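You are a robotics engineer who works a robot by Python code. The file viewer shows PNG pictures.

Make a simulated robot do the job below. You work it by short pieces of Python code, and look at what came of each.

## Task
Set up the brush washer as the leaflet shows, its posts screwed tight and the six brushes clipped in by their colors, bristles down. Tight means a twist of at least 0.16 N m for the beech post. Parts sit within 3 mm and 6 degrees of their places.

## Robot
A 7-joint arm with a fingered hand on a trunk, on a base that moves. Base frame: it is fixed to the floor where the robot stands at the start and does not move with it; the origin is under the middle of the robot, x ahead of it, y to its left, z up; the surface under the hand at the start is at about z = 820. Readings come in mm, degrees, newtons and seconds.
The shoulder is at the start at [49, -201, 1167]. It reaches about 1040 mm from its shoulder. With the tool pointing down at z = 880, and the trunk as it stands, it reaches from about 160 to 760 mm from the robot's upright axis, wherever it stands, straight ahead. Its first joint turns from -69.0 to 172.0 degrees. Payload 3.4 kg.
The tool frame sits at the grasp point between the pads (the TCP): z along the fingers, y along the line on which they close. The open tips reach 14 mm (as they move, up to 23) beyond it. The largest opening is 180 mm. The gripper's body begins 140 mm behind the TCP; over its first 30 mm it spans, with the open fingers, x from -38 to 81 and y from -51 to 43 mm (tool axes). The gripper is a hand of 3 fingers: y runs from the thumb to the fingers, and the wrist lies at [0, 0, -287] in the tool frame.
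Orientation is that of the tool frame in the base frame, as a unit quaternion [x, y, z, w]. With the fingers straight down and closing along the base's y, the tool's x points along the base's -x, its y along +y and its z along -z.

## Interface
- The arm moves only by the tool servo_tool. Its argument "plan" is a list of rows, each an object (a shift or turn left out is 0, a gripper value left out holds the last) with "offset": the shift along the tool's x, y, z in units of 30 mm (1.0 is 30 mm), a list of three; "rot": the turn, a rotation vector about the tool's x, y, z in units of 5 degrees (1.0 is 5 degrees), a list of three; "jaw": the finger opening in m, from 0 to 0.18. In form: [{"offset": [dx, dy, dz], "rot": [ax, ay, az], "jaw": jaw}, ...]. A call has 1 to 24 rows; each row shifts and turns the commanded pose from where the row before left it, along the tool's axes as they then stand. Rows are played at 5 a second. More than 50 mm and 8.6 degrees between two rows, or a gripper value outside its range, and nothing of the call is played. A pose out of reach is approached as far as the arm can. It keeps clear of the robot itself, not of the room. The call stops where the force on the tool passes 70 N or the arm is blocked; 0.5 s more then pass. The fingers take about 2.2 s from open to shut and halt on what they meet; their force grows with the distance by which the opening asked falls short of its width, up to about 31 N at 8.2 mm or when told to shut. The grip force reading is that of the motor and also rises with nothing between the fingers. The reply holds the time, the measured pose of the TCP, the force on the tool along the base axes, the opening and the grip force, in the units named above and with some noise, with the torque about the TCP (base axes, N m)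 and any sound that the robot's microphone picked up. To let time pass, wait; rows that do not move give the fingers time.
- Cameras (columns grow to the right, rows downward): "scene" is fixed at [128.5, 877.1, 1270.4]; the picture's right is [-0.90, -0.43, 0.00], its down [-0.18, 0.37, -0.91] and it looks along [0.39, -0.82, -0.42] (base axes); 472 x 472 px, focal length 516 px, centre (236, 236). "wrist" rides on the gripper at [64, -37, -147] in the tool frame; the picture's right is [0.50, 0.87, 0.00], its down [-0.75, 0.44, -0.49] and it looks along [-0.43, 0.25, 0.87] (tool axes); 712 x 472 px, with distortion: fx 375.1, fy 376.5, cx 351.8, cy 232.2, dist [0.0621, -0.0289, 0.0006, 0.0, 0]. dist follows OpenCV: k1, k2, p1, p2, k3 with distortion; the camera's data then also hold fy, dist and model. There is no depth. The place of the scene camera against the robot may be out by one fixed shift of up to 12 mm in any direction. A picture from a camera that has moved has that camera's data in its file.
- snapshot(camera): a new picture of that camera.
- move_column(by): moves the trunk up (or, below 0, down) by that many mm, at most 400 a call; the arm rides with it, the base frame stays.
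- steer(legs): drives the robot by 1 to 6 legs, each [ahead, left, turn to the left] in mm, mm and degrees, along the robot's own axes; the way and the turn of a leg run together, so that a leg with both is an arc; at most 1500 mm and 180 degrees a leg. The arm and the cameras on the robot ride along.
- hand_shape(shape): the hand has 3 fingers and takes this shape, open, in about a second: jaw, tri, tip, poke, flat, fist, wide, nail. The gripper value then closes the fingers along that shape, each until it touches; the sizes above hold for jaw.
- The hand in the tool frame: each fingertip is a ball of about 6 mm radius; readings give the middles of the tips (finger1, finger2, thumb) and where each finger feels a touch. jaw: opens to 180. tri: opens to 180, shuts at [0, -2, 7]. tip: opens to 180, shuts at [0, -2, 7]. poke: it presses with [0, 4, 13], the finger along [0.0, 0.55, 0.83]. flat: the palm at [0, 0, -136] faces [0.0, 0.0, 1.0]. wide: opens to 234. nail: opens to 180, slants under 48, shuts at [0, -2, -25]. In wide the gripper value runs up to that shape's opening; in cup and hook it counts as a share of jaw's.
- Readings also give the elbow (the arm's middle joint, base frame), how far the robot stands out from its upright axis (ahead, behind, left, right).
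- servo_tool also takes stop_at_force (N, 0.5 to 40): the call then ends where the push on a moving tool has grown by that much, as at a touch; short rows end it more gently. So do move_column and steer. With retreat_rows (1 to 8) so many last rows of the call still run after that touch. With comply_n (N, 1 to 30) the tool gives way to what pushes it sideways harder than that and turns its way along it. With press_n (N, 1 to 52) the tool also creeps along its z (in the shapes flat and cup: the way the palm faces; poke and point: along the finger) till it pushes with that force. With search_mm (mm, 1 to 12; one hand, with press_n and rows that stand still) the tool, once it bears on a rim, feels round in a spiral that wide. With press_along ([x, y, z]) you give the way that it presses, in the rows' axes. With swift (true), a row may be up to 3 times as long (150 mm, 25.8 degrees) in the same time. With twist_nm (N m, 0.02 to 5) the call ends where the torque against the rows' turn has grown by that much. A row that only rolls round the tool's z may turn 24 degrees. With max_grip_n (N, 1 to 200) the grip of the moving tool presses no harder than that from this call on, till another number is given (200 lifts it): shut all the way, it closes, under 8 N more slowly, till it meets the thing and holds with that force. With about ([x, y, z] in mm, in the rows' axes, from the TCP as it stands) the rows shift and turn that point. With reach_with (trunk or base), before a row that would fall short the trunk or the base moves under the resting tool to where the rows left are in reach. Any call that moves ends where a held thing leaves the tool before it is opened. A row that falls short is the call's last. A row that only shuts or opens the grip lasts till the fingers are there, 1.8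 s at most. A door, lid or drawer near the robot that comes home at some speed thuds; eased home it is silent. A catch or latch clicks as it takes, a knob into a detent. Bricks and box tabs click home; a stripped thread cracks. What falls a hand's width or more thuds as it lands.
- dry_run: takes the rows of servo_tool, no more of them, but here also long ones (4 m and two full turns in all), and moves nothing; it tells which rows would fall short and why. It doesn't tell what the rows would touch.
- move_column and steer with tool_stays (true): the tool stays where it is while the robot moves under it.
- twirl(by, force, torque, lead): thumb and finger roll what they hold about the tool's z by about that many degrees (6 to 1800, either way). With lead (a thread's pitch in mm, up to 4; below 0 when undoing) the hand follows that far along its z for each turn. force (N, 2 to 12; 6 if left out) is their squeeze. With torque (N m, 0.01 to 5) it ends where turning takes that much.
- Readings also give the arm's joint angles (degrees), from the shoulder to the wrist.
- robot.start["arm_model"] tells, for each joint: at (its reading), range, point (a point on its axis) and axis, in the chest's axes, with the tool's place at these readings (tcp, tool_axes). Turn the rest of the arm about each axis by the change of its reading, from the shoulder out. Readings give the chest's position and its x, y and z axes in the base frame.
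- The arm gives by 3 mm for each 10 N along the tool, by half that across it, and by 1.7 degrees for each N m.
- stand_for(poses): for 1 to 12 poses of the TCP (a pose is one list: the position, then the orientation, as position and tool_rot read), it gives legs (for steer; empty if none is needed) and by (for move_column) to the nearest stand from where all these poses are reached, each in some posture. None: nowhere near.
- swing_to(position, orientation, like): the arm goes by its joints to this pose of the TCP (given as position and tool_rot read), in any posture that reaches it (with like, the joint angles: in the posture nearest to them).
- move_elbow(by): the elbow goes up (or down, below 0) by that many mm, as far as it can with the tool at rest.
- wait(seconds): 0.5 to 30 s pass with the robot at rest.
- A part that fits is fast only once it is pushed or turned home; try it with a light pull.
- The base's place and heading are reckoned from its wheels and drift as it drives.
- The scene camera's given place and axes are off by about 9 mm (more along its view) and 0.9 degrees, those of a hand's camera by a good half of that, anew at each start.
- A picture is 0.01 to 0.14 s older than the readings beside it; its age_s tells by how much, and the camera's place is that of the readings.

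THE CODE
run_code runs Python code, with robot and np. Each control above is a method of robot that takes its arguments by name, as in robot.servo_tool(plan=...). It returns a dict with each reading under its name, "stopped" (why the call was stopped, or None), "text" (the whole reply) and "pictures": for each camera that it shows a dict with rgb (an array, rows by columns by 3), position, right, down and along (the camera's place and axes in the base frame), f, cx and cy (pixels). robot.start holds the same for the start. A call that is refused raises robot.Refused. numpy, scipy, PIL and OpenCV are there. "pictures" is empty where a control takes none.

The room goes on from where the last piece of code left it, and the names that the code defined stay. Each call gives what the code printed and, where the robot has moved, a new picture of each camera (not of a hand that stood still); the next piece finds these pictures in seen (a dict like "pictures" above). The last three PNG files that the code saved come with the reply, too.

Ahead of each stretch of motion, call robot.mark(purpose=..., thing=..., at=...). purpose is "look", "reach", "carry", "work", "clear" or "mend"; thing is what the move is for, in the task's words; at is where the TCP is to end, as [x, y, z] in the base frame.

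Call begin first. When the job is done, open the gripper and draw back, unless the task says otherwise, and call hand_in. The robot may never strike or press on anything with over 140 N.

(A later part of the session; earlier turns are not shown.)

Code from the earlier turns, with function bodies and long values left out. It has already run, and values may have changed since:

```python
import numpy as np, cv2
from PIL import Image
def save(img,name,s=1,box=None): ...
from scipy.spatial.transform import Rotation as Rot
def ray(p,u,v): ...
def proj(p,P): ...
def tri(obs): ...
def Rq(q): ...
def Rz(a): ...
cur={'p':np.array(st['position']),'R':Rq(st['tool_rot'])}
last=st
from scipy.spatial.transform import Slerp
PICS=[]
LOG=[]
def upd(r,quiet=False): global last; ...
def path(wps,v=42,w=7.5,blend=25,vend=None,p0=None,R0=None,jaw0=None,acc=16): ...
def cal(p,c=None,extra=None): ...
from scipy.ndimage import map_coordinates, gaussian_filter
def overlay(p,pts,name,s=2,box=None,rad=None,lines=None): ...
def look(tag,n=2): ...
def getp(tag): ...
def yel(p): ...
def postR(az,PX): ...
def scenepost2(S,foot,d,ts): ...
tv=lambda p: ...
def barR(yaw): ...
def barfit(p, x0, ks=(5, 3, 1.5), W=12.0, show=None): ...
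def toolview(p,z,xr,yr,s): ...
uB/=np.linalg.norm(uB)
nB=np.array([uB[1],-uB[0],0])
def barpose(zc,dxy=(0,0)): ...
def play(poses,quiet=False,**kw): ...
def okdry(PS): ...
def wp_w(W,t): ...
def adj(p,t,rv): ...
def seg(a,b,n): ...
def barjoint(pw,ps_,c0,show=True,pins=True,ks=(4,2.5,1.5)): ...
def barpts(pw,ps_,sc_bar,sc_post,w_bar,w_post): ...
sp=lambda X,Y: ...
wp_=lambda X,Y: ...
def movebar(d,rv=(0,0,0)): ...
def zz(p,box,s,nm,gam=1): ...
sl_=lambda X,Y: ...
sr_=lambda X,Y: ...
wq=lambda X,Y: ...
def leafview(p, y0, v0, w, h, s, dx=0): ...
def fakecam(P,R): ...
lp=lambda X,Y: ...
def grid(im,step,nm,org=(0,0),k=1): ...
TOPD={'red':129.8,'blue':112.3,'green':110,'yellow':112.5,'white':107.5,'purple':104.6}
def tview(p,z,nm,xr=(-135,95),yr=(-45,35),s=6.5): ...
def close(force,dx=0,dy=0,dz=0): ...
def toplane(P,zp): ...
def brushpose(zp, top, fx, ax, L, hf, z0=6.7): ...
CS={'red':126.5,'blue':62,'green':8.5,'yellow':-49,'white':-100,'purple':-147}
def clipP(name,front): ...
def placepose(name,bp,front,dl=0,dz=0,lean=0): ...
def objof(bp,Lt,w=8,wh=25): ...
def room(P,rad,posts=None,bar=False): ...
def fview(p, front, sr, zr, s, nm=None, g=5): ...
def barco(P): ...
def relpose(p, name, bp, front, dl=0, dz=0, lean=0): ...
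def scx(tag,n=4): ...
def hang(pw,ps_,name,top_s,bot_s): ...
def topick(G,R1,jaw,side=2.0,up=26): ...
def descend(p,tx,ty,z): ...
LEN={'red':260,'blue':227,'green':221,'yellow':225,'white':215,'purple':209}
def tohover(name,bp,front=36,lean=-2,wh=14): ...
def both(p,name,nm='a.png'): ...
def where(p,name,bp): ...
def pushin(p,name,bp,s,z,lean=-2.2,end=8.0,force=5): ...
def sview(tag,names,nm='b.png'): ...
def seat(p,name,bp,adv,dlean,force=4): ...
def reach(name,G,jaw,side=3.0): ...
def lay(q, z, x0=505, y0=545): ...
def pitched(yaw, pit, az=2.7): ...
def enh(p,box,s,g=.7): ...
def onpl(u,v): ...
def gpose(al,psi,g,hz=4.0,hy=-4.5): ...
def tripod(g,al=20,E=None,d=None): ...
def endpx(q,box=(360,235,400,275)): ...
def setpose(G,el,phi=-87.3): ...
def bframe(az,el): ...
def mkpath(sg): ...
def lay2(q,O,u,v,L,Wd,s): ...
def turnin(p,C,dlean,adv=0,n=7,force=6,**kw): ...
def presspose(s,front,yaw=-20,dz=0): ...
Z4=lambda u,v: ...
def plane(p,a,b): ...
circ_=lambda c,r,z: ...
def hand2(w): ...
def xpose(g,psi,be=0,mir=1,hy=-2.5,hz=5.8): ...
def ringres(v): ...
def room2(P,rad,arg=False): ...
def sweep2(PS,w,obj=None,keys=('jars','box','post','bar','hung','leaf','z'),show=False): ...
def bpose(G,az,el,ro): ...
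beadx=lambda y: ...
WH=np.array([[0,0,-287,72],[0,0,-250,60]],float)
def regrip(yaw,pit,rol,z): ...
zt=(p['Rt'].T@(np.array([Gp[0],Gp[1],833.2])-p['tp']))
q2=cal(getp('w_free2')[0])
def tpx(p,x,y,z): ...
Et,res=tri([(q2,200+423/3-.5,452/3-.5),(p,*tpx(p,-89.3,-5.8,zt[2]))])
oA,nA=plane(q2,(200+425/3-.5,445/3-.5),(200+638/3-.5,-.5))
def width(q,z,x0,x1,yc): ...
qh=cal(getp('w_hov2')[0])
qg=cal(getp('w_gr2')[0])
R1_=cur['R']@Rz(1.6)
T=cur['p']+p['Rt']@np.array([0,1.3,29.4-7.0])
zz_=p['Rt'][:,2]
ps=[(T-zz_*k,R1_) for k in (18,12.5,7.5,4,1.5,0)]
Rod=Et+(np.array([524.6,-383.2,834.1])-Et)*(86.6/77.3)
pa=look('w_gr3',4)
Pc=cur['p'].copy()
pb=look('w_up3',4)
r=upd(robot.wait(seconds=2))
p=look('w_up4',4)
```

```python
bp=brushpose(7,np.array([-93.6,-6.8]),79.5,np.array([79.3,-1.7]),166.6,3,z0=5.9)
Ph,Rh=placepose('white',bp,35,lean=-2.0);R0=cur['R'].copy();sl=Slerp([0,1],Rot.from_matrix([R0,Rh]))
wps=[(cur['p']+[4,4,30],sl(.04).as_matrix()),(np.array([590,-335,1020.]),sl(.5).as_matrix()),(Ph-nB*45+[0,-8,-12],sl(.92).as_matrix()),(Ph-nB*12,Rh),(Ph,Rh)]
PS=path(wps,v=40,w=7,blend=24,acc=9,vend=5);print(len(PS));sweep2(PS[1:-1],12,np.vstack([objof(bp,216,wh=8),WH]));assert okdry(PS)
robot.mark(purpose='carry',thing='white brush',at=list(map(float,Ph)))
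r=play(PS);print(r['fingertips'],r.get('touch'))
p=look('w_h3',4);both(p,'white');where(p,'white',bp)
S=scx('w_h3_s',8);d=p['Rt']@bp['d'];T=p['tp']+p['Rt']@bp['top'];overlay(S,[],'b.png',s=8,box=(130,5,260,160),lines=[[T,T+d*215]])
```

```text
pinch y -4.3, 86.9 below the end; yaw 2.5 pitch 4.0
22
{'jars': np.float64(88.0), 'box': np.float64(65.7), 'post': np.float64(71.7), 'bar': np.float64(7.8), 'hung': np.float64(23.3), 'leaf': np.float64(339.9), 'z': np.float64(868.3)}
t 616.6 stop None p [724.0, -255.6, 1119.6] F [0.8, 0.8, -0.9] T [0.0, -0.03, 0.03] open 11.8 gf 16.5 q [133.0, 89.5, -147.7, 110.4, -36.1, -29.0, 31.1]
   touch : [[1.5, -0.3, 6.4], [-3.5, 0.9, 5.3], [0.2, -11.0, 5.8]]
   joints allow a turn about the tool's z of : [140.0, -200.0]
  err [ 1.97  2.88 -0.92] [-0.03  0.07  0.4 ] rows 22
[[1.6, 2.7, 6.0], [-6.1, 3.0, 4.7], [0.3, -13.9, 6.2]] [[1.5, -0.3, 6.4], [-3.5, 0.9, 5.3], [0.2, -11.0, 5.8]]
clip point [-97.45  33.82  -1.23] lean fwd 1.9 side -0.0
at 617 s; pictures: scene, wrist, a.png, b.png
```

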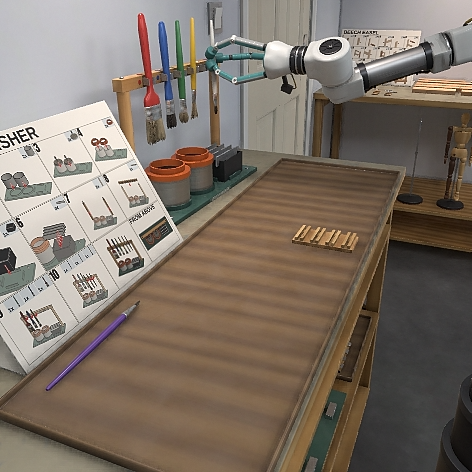

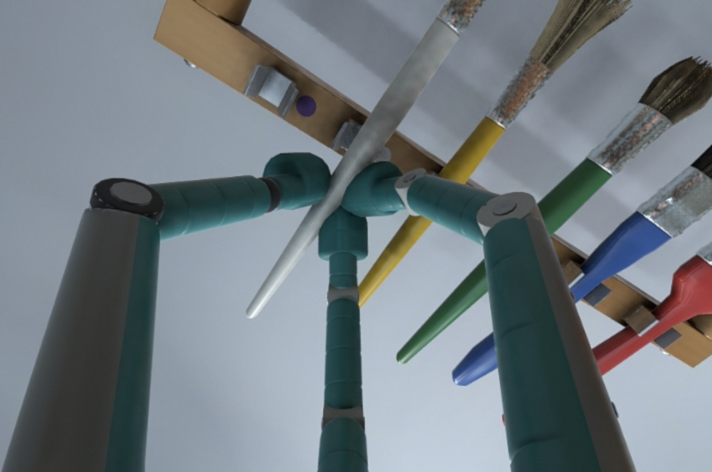

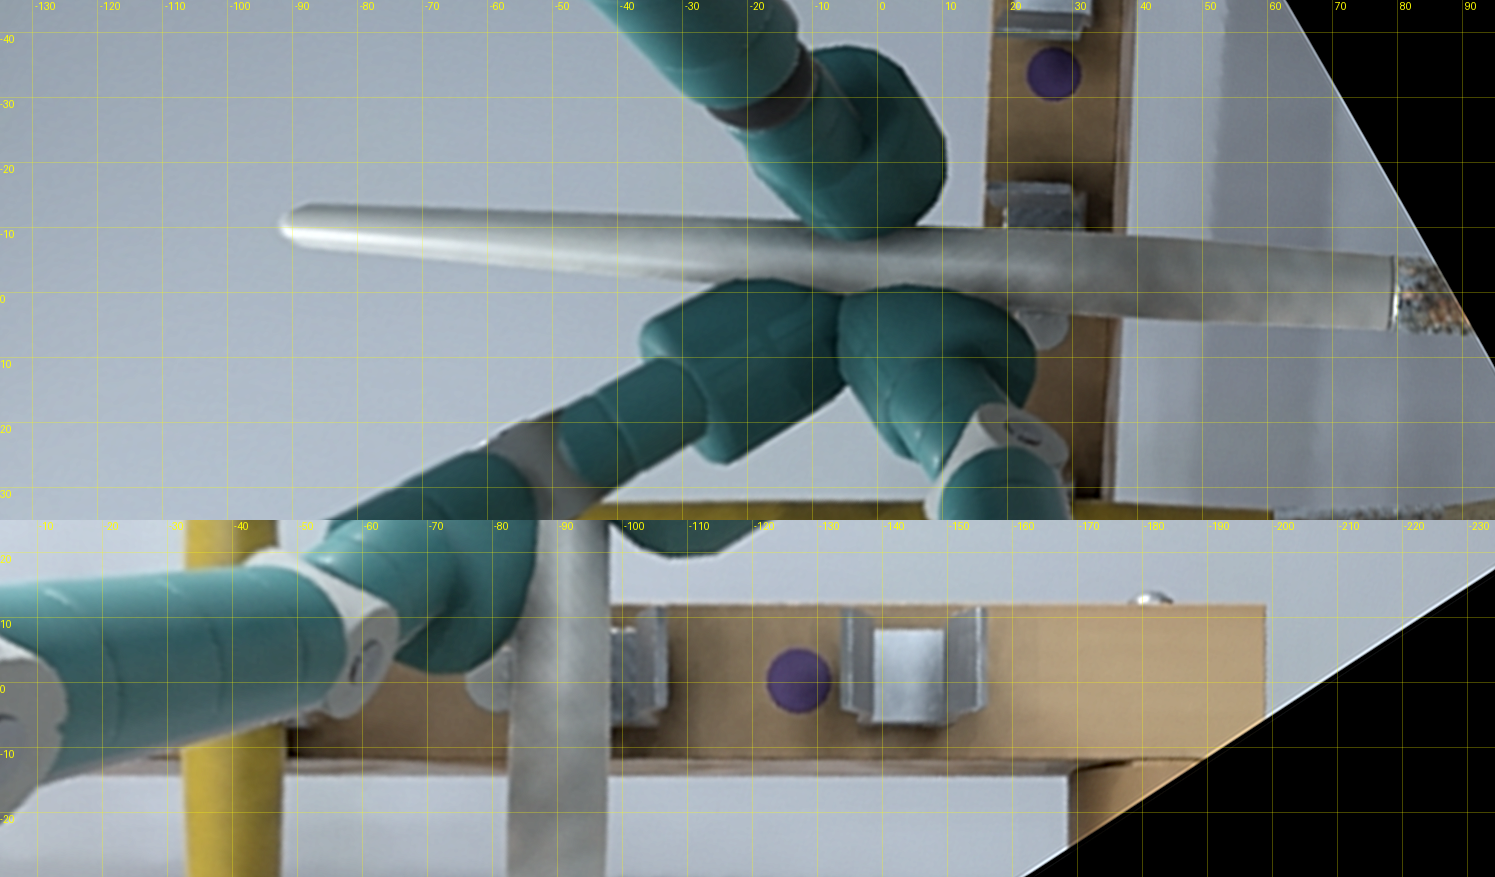

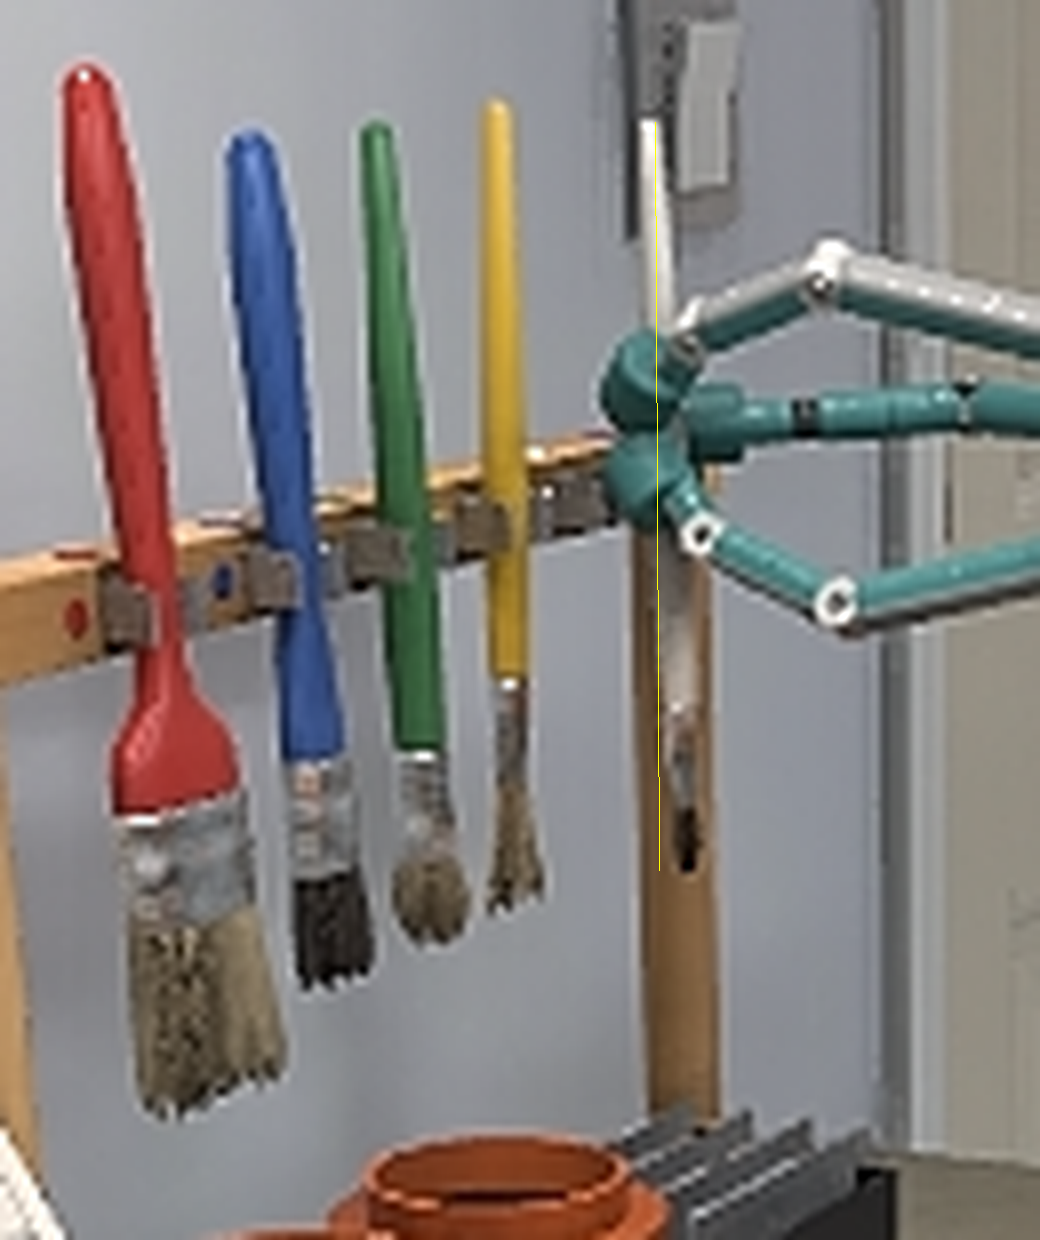

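```python
def edges(q,z,x0,x1,yc,half=10):
    s=10;v=np.array(toolview(q,z,(x0,x1),(yc-half,yc+half),s)).astype(float).mean(1);dg=np.linalg.norm(np.diff(gaussian_filter(v,(2,0)),axis=0),axis=1);n=len(dg)//2
    i=dg[5:n-30].argmax()+5;j=dg[n+30:-5].argmax()+n+30
    f=lambda k:k+.5*(dg[k-1]-dg[k+1])/(dg[k-1]-2*dg[k]+dg[k+1]);return (f(j)-f(i))/s,(f(j)+f(i))/2/s+yc-half
for t,yc in (('w_gr2',-5),('w_up2',-3.5),('w_h2',-3),('w_dn3',-3.3),('w_gr3',-2),('w_up3',-.5),('w_up4',-2.5),('w_h3',-2)):
    q=cal(getp(t)[0]);print(t,[round(edges(q,7.5,x,x+6,yc)[0],2) for x in (42,48,54,60,66)])
save(np.hstack([enh(getp(t)[0],(190,40,235,120),12,1) for t in ('w_h2_s','w_h3_s')]),'a.png')
save(np.hstack([enh(getp(t)[0],(280,130,420,270),5,.8) for t in ('w_h2','w_h3')]),'b.png')
```

```text
w_gr2 [np.float64(12.78), np.float64(12.62), np.float64(12.35), np.float64(12.07), np.float64(11.77)]
w_up2 [np.float64(12.55), np.float64(12.39), np.float64(12.11), np.float64(11.82), np.float64(11.51)]
w_h2 [np.float64(12.18), np.float64(12.02), np.float64(11.46), np.float64(10.99), np.float64(11.32)]
w_dn3 [np.float64(12.9), np.float64(12.72), np.float64(12.45), np.float64(12.19), np.float64(11.92)]
w_gr3 [np.float64(13.1), np.float64(12.84), np.float64(12.6), np.float64(12.34), np.float64(12.05)]
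w_up3 [np.float64(13.18), np.float64(12.96), np.float64(12.67), np.float64(12.39), np.float64(12.1)]
w_up4 [np.float64(13.1), np.float64(12.87), np.float64(12.61), np.float64(12.32), np.float64(12.06)]
w_h3 [np.float64(12.68), np.float64(12.39), np.float64(11.83), np.float64(12.13), np.float64(11.86)]
at 617 s; pictures: a.png, b.png
```

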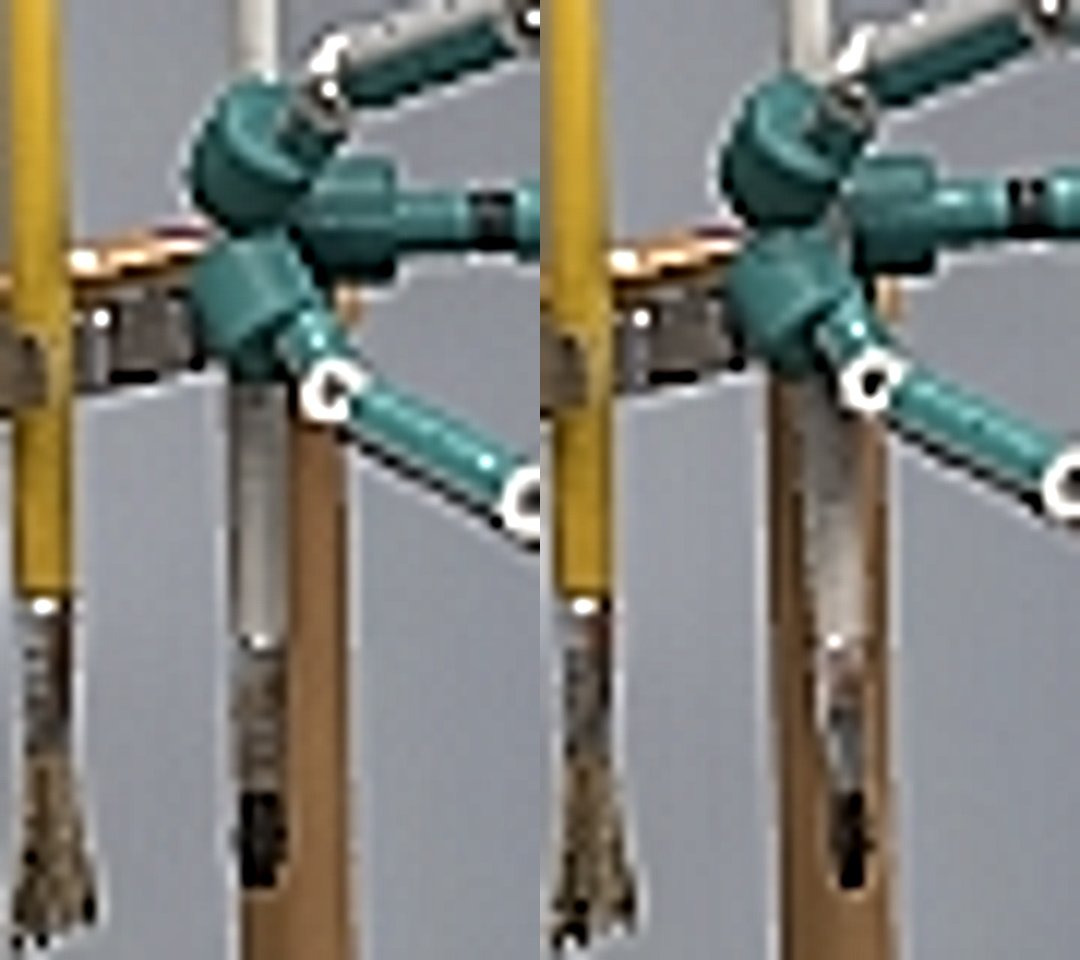

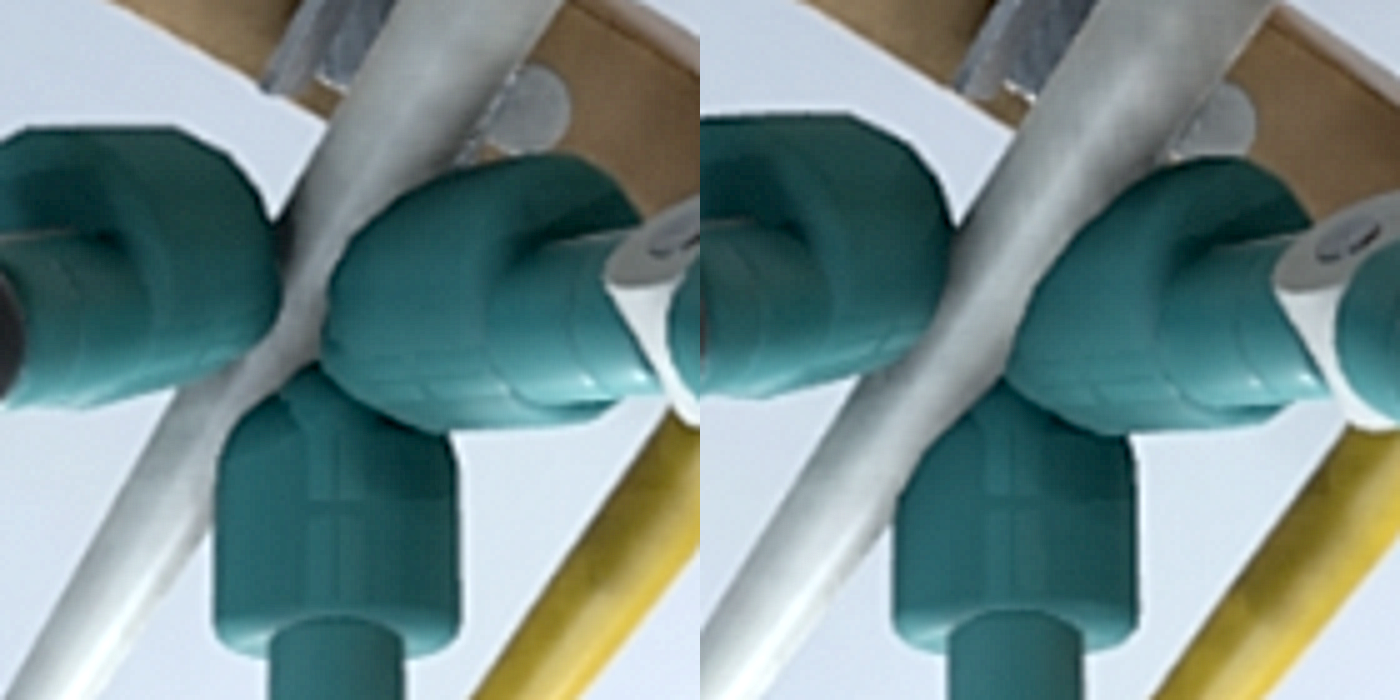

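```python
p=look('w_h4',n=3)
both(p,'white')
S=scx('w_h4s')
print(p['tp'],CS,TOPD,LEN)
save(np.array(enh(p,(0,0,712,472),2)) if not isinstance(enh(p,(0,0,712,472),2),np.ndarray) else enh(p,(0,0,712,472),2),'c.png')
```

```text
[ 723.26 -256.68 1119.3 ] {'red': 125.3, 'blue': 60.4, 'green': 7.9, 'yellow': -48.5, 'white': -99.3, 'purple': -147} {'red': 129.8, 'blue': 113.6, 'green': 110.7, 'yellow': 112.5, 'white': 108.0, 'purple': 105.4} {'red': 260, 'blue': 227, 'green': 221, 'yellow': 225, 'white': 215, 'purple': 209}
at 617 s; pictures: a.png, c.png
```

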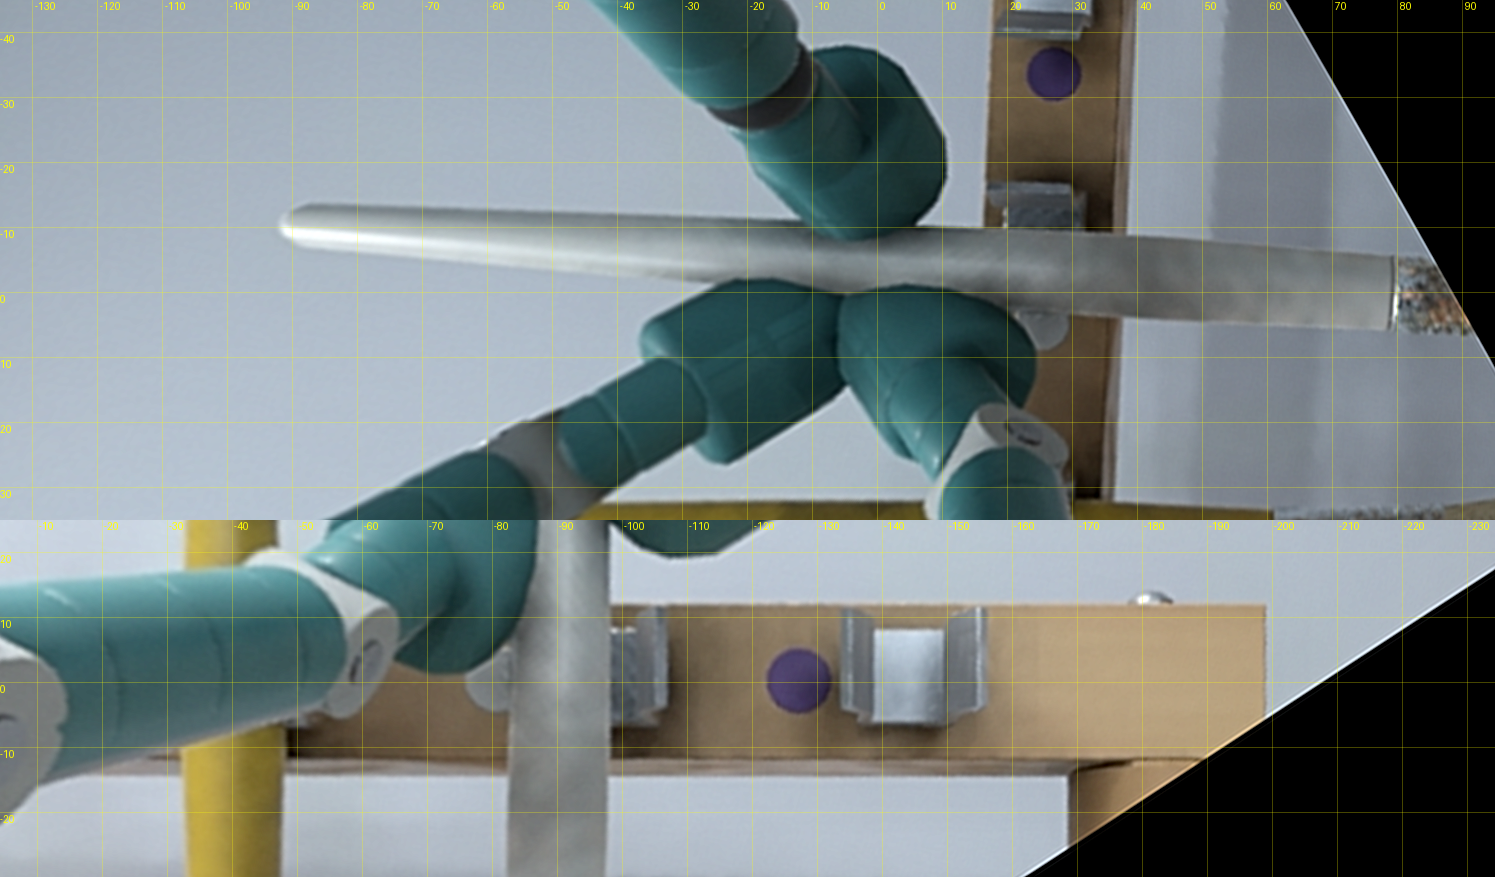

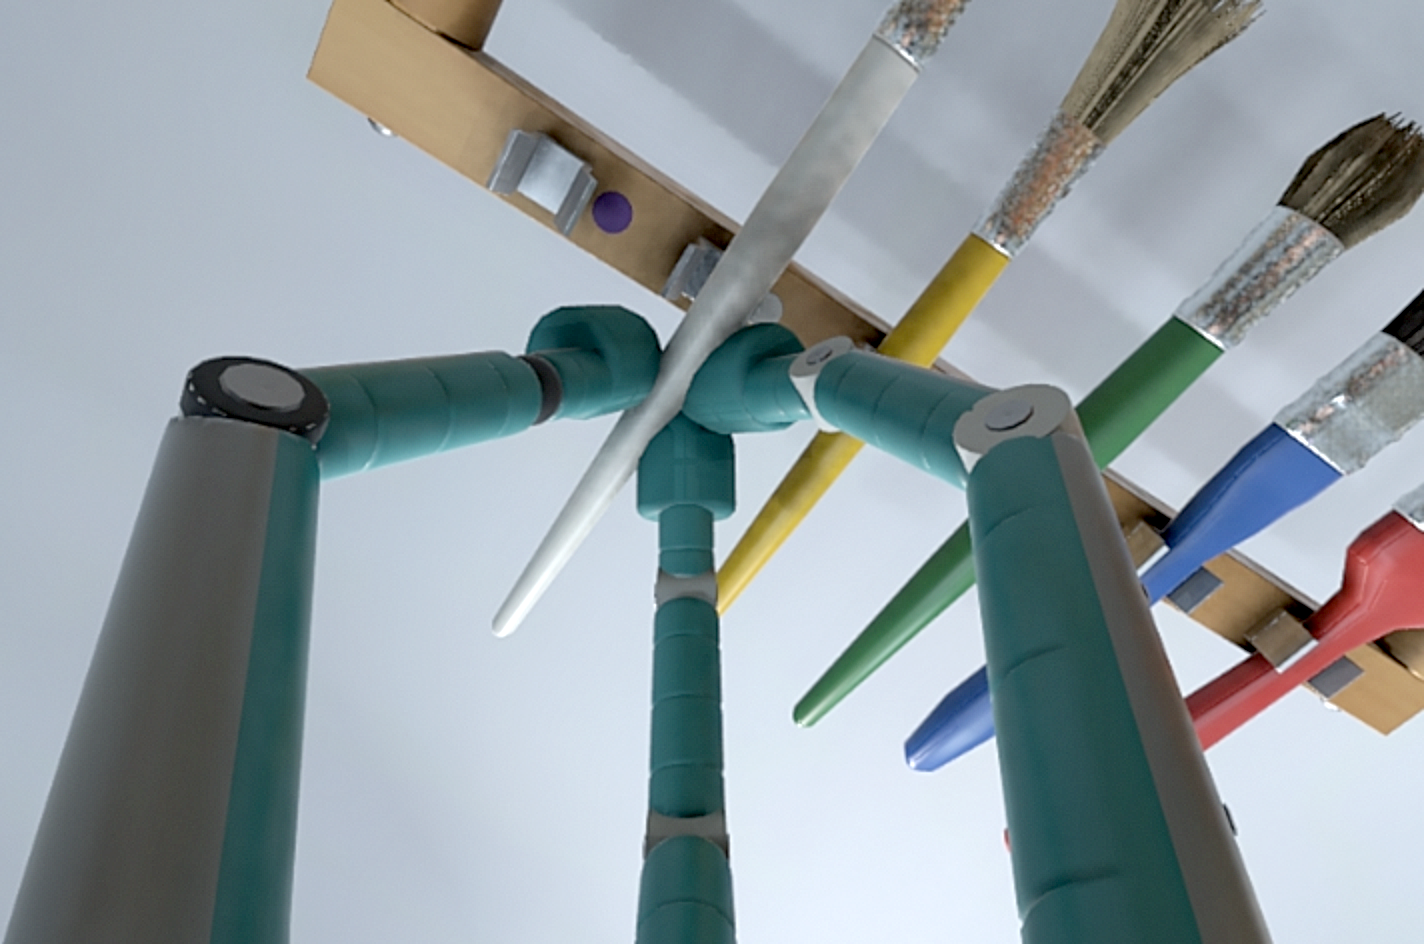

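```python
L=[]
for z0 in (3.0,4.5,6):
    b=brushpose(7.5,[-92.2,-10],79.3,[79.3,0.3],166.6,3,z0=z0);where(p,'white',b)
    L.append([p['tp']+p['Rt']@(b['top']),p['tp']+p['Rt']@(b['top']+b['d']*215)])
overlay(S,[L[1][0],L[1][1]],'b.png',s=8,box=(130,5,260,160),lines=None)
overlay(S,[],'c.png',s=8,box=(130,5,260,160),lines=[L[0],L[2]]+[[clipP(n,8)+[0,0,TOPD[n]],clipP(n,8)-[0,0,TOPD[n]]] for n in ['yellow']])
print(last['fingertips'],last['force'])
```

```text
pinch y -5.4, 87.9 below the end; yaw 3.5 pitch 0.1
clip point [-98.27  38.12  -0.08] lean fwd -2.0 side 0.9
pinch y -5.1, 87.6 below the end; yaw 3.7 pitch 1.3
clip point [-97.85  36.2   -0.45] lean fwd -0.8 side 1.2
pinch y -4.8, 87.3 below the end; yaw 4.0 pitch 2.6
clip point [-97.43  34.24  -0.85] lean fwd 0.4 side 1.4
[[1.6, 2.7, 6.0], [-6.1, 3.0, 4.7], [0.3, -13.9, 6.2]] [0.8, 0.8, -0.9]
at 617 s; pictures: b.png, c.png
```

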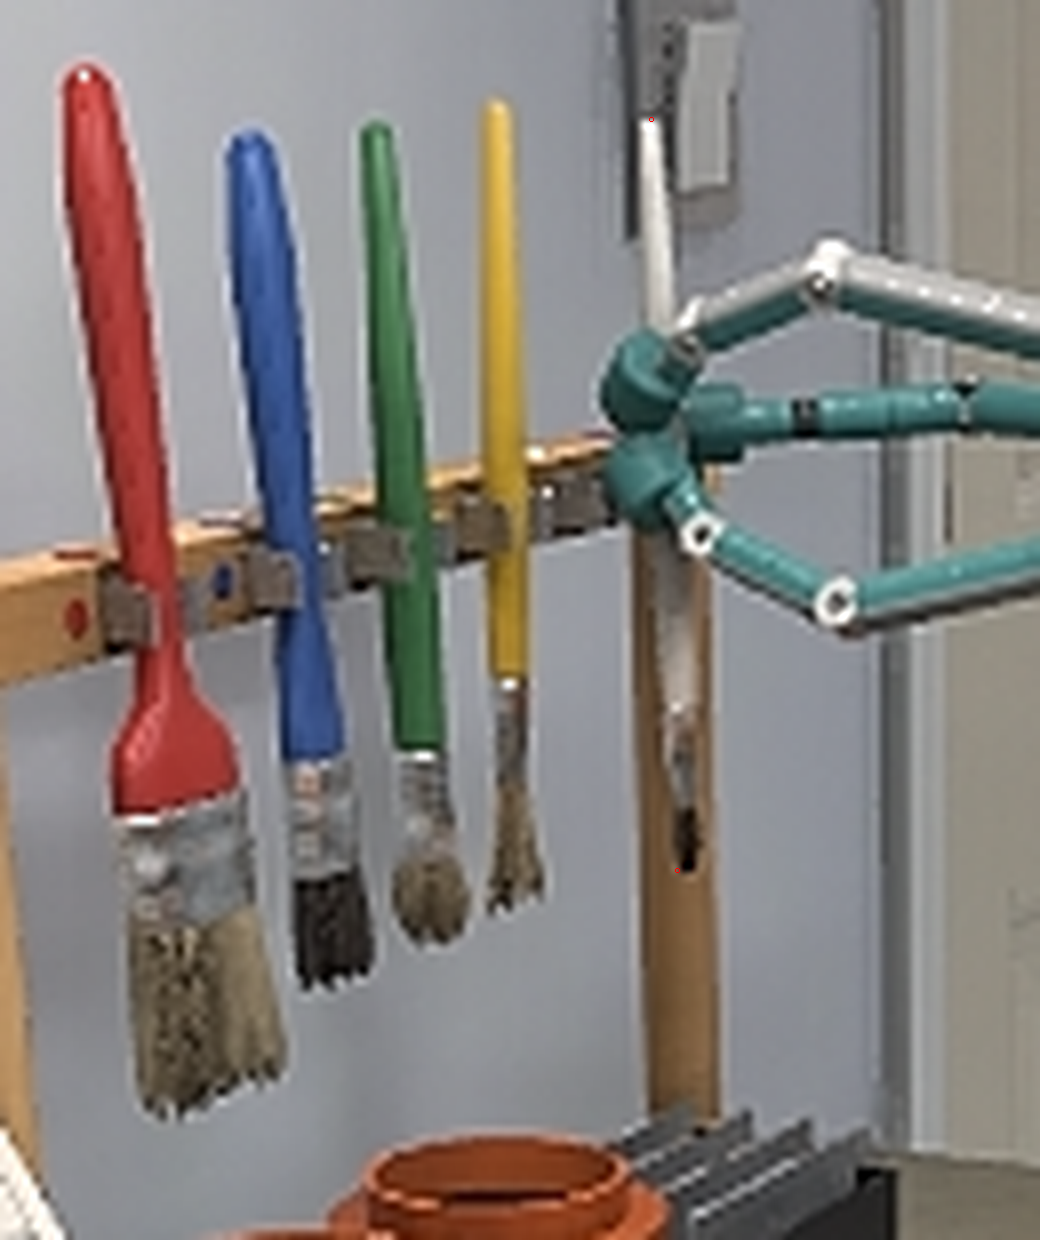

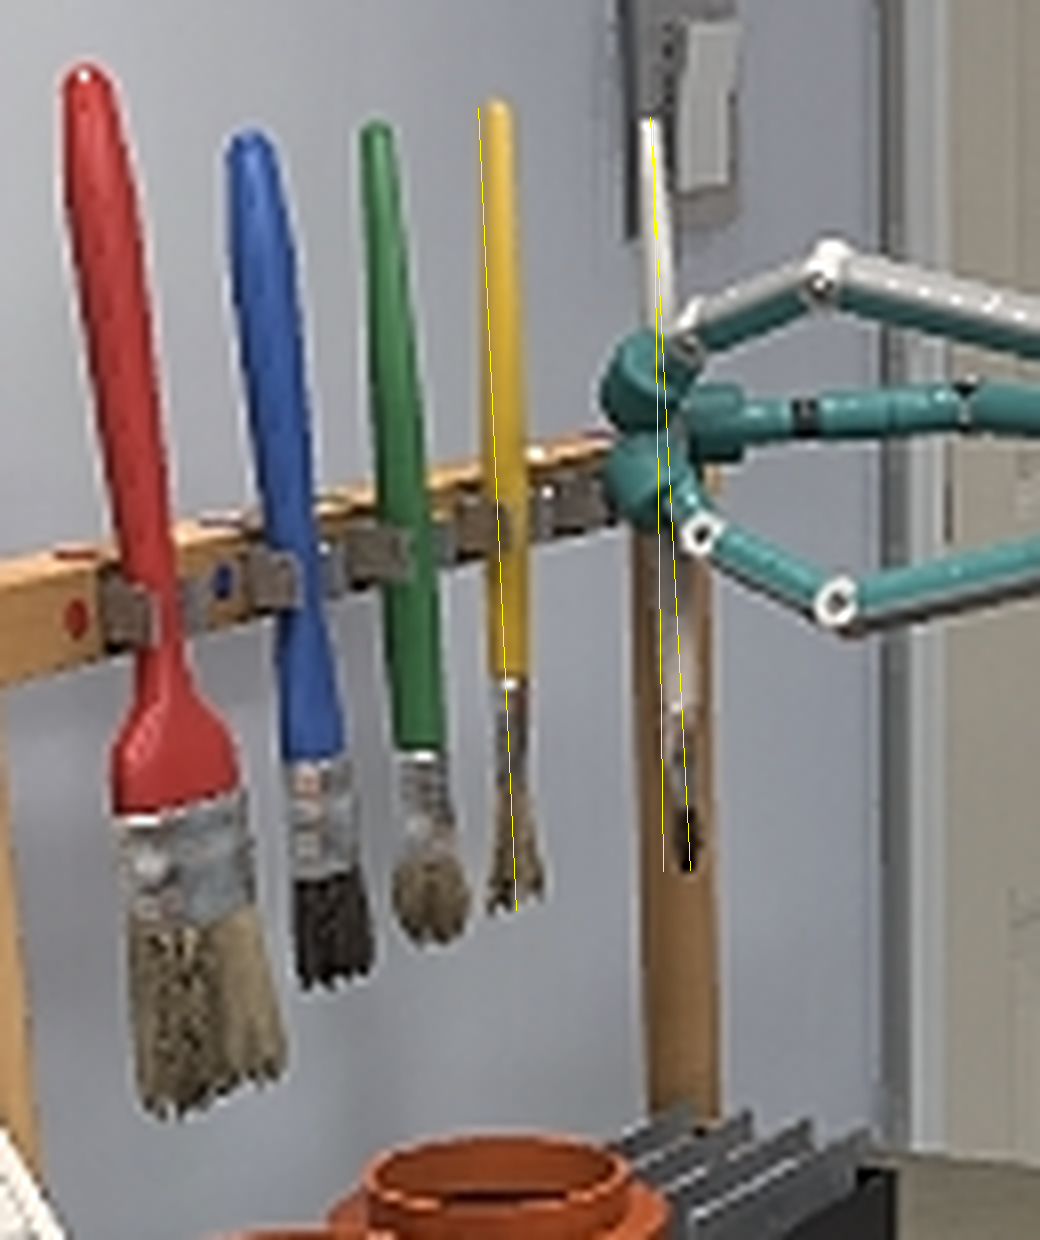

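```python
bp=brushpose(7.5,[-92.2,-10],79.3,[79.3,0.3],166.6,3,z0=3.5);where(p,'white',bp)
print([ (x.get('tag'),x.get('cam')) for x in PICS[-40:]])
```

```text
pinch y -5.3, 87.8 below the end; yaw 3.5 pitch 0.5
clip point [-98.13  37.48  -0.2 ] lean fwd -1.7 side 1.0
[('w_h2', 'wrist'), ('w_h2_s', 'scene'), ('w_in', 'wrist'), ('w_in_s', 'scene'), ('w_in2', 'wrist'), ('w_in3', 'wrist'), ('w_in3_s', 'scene'), ('w_in4', 'wrist'), ('w_in4_s', 'scene'), ('w_rel', 'wrist'), ('w_rel_s', 'scene'), ('w_pp', 'wrist'), ('w_pp_s', 'scene'), ('w_pr', 'wrist'), ('w_pr_s', 'scene'), ('w_fall3', 'scene'), ('w_look3', 'wrist'), ('w_fall4', 'scene'), ('w_pre2', 'wrist'), ('w_x', 'wrist'), ('w_x_s', 'scene'), ('w_x2', 'wrist'), ('w_out', 'wrist'), ('w_out_s', 'scene'), ('w_out_s2', 'scene'), ('w_ov2', 'wrist'), ('w_ov2_s', 'scene'), ('w_low2', 'wrist'), ('w_low2_s', 'scene'), ('w_free2', 'wrist'), ('w_free2_s', 'scene'), ('w_hov3', 'wrist'), ('w_dn3', 'wrist'), ('w_gr3', 'wrist'), ('w_up3', 'wrist'), ('w_up4', 'wrist'), ('w_h3', 'wrist'), ('w_h3_s', 'scene'), ('w_h4', 'wrist'), ('w_h4s', 'scene')]
at 617 s; pictures: none, as the robot has not moved
```

```python
def fingers(tips,w=12):
    out=[]
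    for a,t in zip((30,150,270),tips):
        u=np.array([np.cos(np.radians(a)),np.sin(np.radians(a)),0]);z=np.array([0,0,1.]);tip=np.array(t,float);rho=tip@u;kn=58+.24*w
        mid=u*(rho+(kn-rho)*.55)-z*30;dd=(mid-tip)/np.linalg.norm(mid-tip)
        out+=[np.r_[tip,6.5],np.r_[tip+dd*7,10.5],np.r_[tip+dd*13,11]]+[np.r_[tip+dd*t,7.5] for t in(18,24,30,36,42)]
    return np.array(out)
def clipgap(P,R,F,s0):
    Q=np.array([barco(P+R@f[:3]) for f in F]);o={}
    box=lambda c,h:(np.linalg.norm(np.maximum(np.abs(Q-c)-h,0),axis=1)-F[:,3])
    for k,c,h in(('bar',[0,-12,0],[200,12,12]),('jawL',[s0+7.5,10,0.5],[2.5,10,7.3]),('jawR',[s0-7.5,10,.5],[2.5,10,7.3]),('yclip',[-48.5,10,.5],[11,10,7.3]),('ybrush',[-48.5,9,0],[6,6,100])):
        g=box(np.array(c),np.array(h));o[k]=(round(g.min(),1),int(g.argmin()))
    return o
def placepose2(name,bp,front,dl=0,dz=0,lean=0,yaw=0):
    P,R=placepose(name,bp,front,dl,dz,lean);C=clipP(name,front);M=Rz(yaw);return C+M@(P-C),M@R
F=fingers(last['fingertips'])
for yw in(0,-8,-15,-20):
    for dz in(0.5,2):
        P,R=placepose2('white',bp,8.5,0.8,dz,-2,yw);print(yw,dz,clipgap(P,R,F,-98.5))
b0=dict(top=np.array([-90,-5,6.7]),d=np.array([1.,0,0]),B=np.eye(3));P,R=placepose('white',dict(b0,top=np.array([-86,-5,6.7])),9,0.8,0,-2)
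print('ref',clipgap(P,R,fingers([[6,5,7],[-6,5,7],[0,-14,7]]),-98.5))
ims=[]
for t in('w_h2_s','w_in_s','w_h3_s','w_h4s'):
    q=getp(t)[0];ims.append(np.array(Image.fromarray(q['rgb']).crop((185,75,230,125)).resize((360,400),Image.BICUBIC)))
save(np.hstack(ims),'a.png')
```

```text
0 0.5 {'bar': (np.float64(1.5), 1), 'jawL': (np.float64(-8.0), 2), 'jawR': (np.float64(3.1), 17), 'yclip': (np.float64(16.8), 2), 'ybrush': (np.float64(19.7), 10)}
0 2 {'bar': (np.float64(1.9), 1), 'jawL': (np.float64(-6.6), 2), 'jawR': (np.float64(4.6), 17), 'yclip': (np.float64(17.0), 2), 'ybrush': (np.float64(19.7), 10)}
-8 0.5 {'bar': (np.float64(0.0), 1), 'jawL': (np.float64(-7.4), 2), 'jawR': (np.float64(3.0), 17), 'yclip': (np.float64(13.4), 6), 'ybrush': (np.float64(17.6), 13)}
-8 2 {'bar': (np.float64(0.4), 1), 'jawL': (np.float64(-6.2), 2), 'jawR': (np.float64(4.5), 17), 'yclip': (np.float64(13.4), 6), 'ybrush': (np.float64(17.6), 13)}
-15 0.5 {'bar': (np.float64(-1.3), 1), 'jawL': (np.float64(-7.0), 2), 'jawR': (np.float64(2.9), 17), 'yclip': (np.float64(9.8), 7), 'ybrush': (np.float64(13.7), 14)}
-15 2 {'bar': (np.float64(-0.8), 1), 'jawL': (np.float64(-5.9), 2), 'jawR': (np.float64(4.4), 18), 'yclip': (np.float64(9.8), 7), 'ybrush': (np.float64(13.7), 14)}
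-20 0.5 {'bar': (np.float64(-2.2), 1), 'jawL': (np.float64(-6.8), 2), 'jawR': (np.float64(2.8), 18), 'yclip': (np.float64(6.8), 7), 'ybrush': (np.float64(10.7), 14)}
-20 2 {'bar': (np.float64(-1.7), 1), 'jawL': (np.float64(-5.7), 2), 'jawR': (np.float64(4.3), 18), 'yclip': (np.float64(6.8), 7), 'ybrush': (np.float64(10.7), 14)}
ref {'bar': (np.float64(3.6), 0), 'jawL': (np.float64(-7.2), 2), 'jawR': (np.float64(3.8), 17), 'yclip': (np.float64(14.3), 2), 'ybrush': (np.float64(19.6), 2)}
at 617 s; pictures: a.png
```

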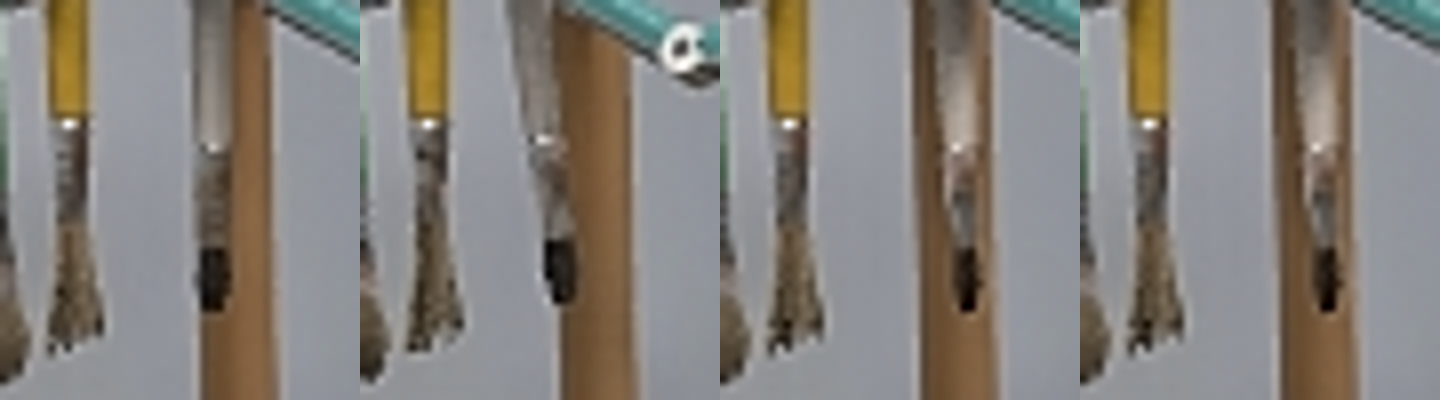

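```python
for i,r in enumerate(LOG):
    t=r.get('text','')
    if r['time_s']>300 and ('snap' in t or (r['position'][0]>735 and r['position'][2]>1090 and r['opening']<25)):
        R=Rq(r['tool_rot']);P=np.array(r['position']);Ff=fingers(r['fingertips']);b=barco(P)
        print(i,r['time_s'],'snap' if 'snap' in t else '',b.round(1),'F',r['force'],'open',r['opening'],'gf',r['gripper_force'],r['fingertips'],'pitch %.1f yaw %.1f'%(np.degrees(np.arcsin(R[2,2])),np.degrees(np.arctan2(R[:,2]@uB,R[:,2]@nB))))
```

```text
174 437.0 snap [131.8  15.7  25.2] F [-4.9, 0.7, 1.7] open 16.3 gf 17.1 [[5.2, 3.7, 3.5], [-1.4, 3.5, 7.4], [-0.8, -18.9, 6.4]] pitch -5.7 yaw -0.1
175 437.9  [132.5  15.2  25.7] F [-0.7, 0.2, 3.2] open 16.3 gf 17.2 [[5.2, 3.7, 3.5], [-1.4, 3.5, 7.4], [-0.8, -18.9, 6.4]] pitch -5.7 yaw -0.2
182 457.9 snap [71.  15.6 21.5] F [-2.1, -2.4, -0.8] open 17.0 gf 17.2 [[3.7, 3.1, 4.4], [-4.1, 2.9, 6.1], [0.7, -20.0, 6.1]] pitch 2.0 yaw 0.1
190 479.0 snap [15.1 18.8 23.3] F [0.6, 0.1, 0.4] open 14.2 gf 17.2 [[1.6, 3.3, 5.7], [-6.8, 2.1, 5.8], [-0.4, -17.1, 7.0]] pitch 2.9 yaw -0.1
191 480.1  [15.8 16.9 22.1] F [-2.6, 0.0, 2.1] open 14.4 gf 17.0 [[0.9, 3.0, 6.4], [-6.8, 2.1, 5.8], [-0.4, -17.1, 7.0]] pitch 3.0 yaw -0.1
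197 499.7 snap [-41.1  20.   20.8] F [-0.1, 0.2, -0.2] open 11.7 gf 16.8 [[1.7, 5.0, 7.5], [-5.3, 4.3, 4.7], [-0.2, -12.5, 5.8]] pitch 5.5 yaw 0.1
198 501.4  [-41.9  19.2  20.8] F [-1.7, -0.5, -0.5] open 11.7 gf 17.6 [[1.7, 5.0, 7.5], [-5.3, 4.3, 4.7], [-0.2, -12.5, 5.8]] pitch 4.8 yaw 0.1
222 568.9  [-94.3  18.9  20.6] F [-3.9, -1.4, 0.5] open 12.4 gf 8.2 [[3.2, 3.4, 5.4], [-5.6, 5.1, 4.9], [-0.4, -11.1, 5.7]] pitch 0.8 yaw -0.1
223 570.1  [-94.2  18.4  20.8] F [-3.8, 0.3, 1.4] open 11.8 gf 6.3 [[2.3, 5.4, 4.8], [-7.0, 4.5, 6.4], [-0.4, -11.9, 5.7]] pitch 0.8 yaw 0.0
224 571.1  [-95.8  17.   21.6] F [-1.8, -0.5, 0.7] open 11.5 gf 14.9 [[2.3, 5.4, 4.8], [-7.0, 5.6, 5.0], [-0.6, -9.7, 6.0]] pitch 1.0 yaw -0.0
225 572.9  [-94.9  19.   19. ] F [-1.4, -0.3, 3.1] open 9.4 gf 8.1 [[5.0, 5.1, 6.6], [-5.1, 3.2, 5.0], [-0.7, -8.1, 5.1]] pitch 10.2 yaw -0.3
at 617 s; pictures: none, as the robot has not moved
```

```python
CS['white']=-98.3;CS['purple']=-144.0
def relpose2(p,name,bp,front,dl=0,dz=0,lean=0,yaw=0):
    P,R=placepose2(name,bp,front,dl,dz,lean,yaw);M=R@p['Rt'].T;return cur['p']+(P-p['tp']),M@cur['R']
P1,R1=relpose2(p,'white',bp,28,0,1.8,-2,-16)
PS=path([(P1,R1)],v=30,w=4.2,acc=12,vend=7);print(len(PS),P1);sweep2(PS,12);assert okdry(PS)
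robot.mark(purpose='carry',thing='white brush',at=list(map(float,P1)))
r=play(PS,stop_at_force=4);print(r['fingertips'])
p=look('w_h5',n=3);both(p,'white');S=scx('w_h5s');where(p,'white',bp)
overlay(S,[p['tp']+p['Rt']@bp['top'],p['tp']+p['Rt']@(bp['top']+bp['d']*215)],'b.png',s=8,box=(130,5,260,160))
```

```text
6 [ 731.91 -257.52 1122.2 ]
{'jars': np.float64(136.6), 'box': np.float64(155.8), 'post': np.float64(67.6), 'bar': np.float64(-6.4), 'hung': np.float64(9.0), 'leaf': np.float64(316.6), 'z': np.float64(1034.2)}
t 618.6 stop None p [732.3, -256.5, 1123.8] F [-0.3, 0.0, -0.6] T [0.02, 0.0, -0.02] open 11.8 gf 16.8 q [129.0, 78.2, -146.5, 117.9, -21.6, -61.3, 24.5]
   touch : [[1.0, -0.3, 6.2], [-3.5, 0.9, 5.4], [-0.4, -11.3, 6.4]]
   joints allow a turn about the tool's z of : [150.0, -200.0]
  err [0.39 1.02 1.6 ] [-0.06 -0.13  0.02] rows 6
[[1.6, 2.7, 6.0], [-6.1, 3.0, 4.7], [0.3, -13.9, 6.2]]
clip point [-99.27  28.34   4.11] lean fwd 2.2 side -0.7
at 619 s; pictures: scene, wrist, a.png, b.png
```

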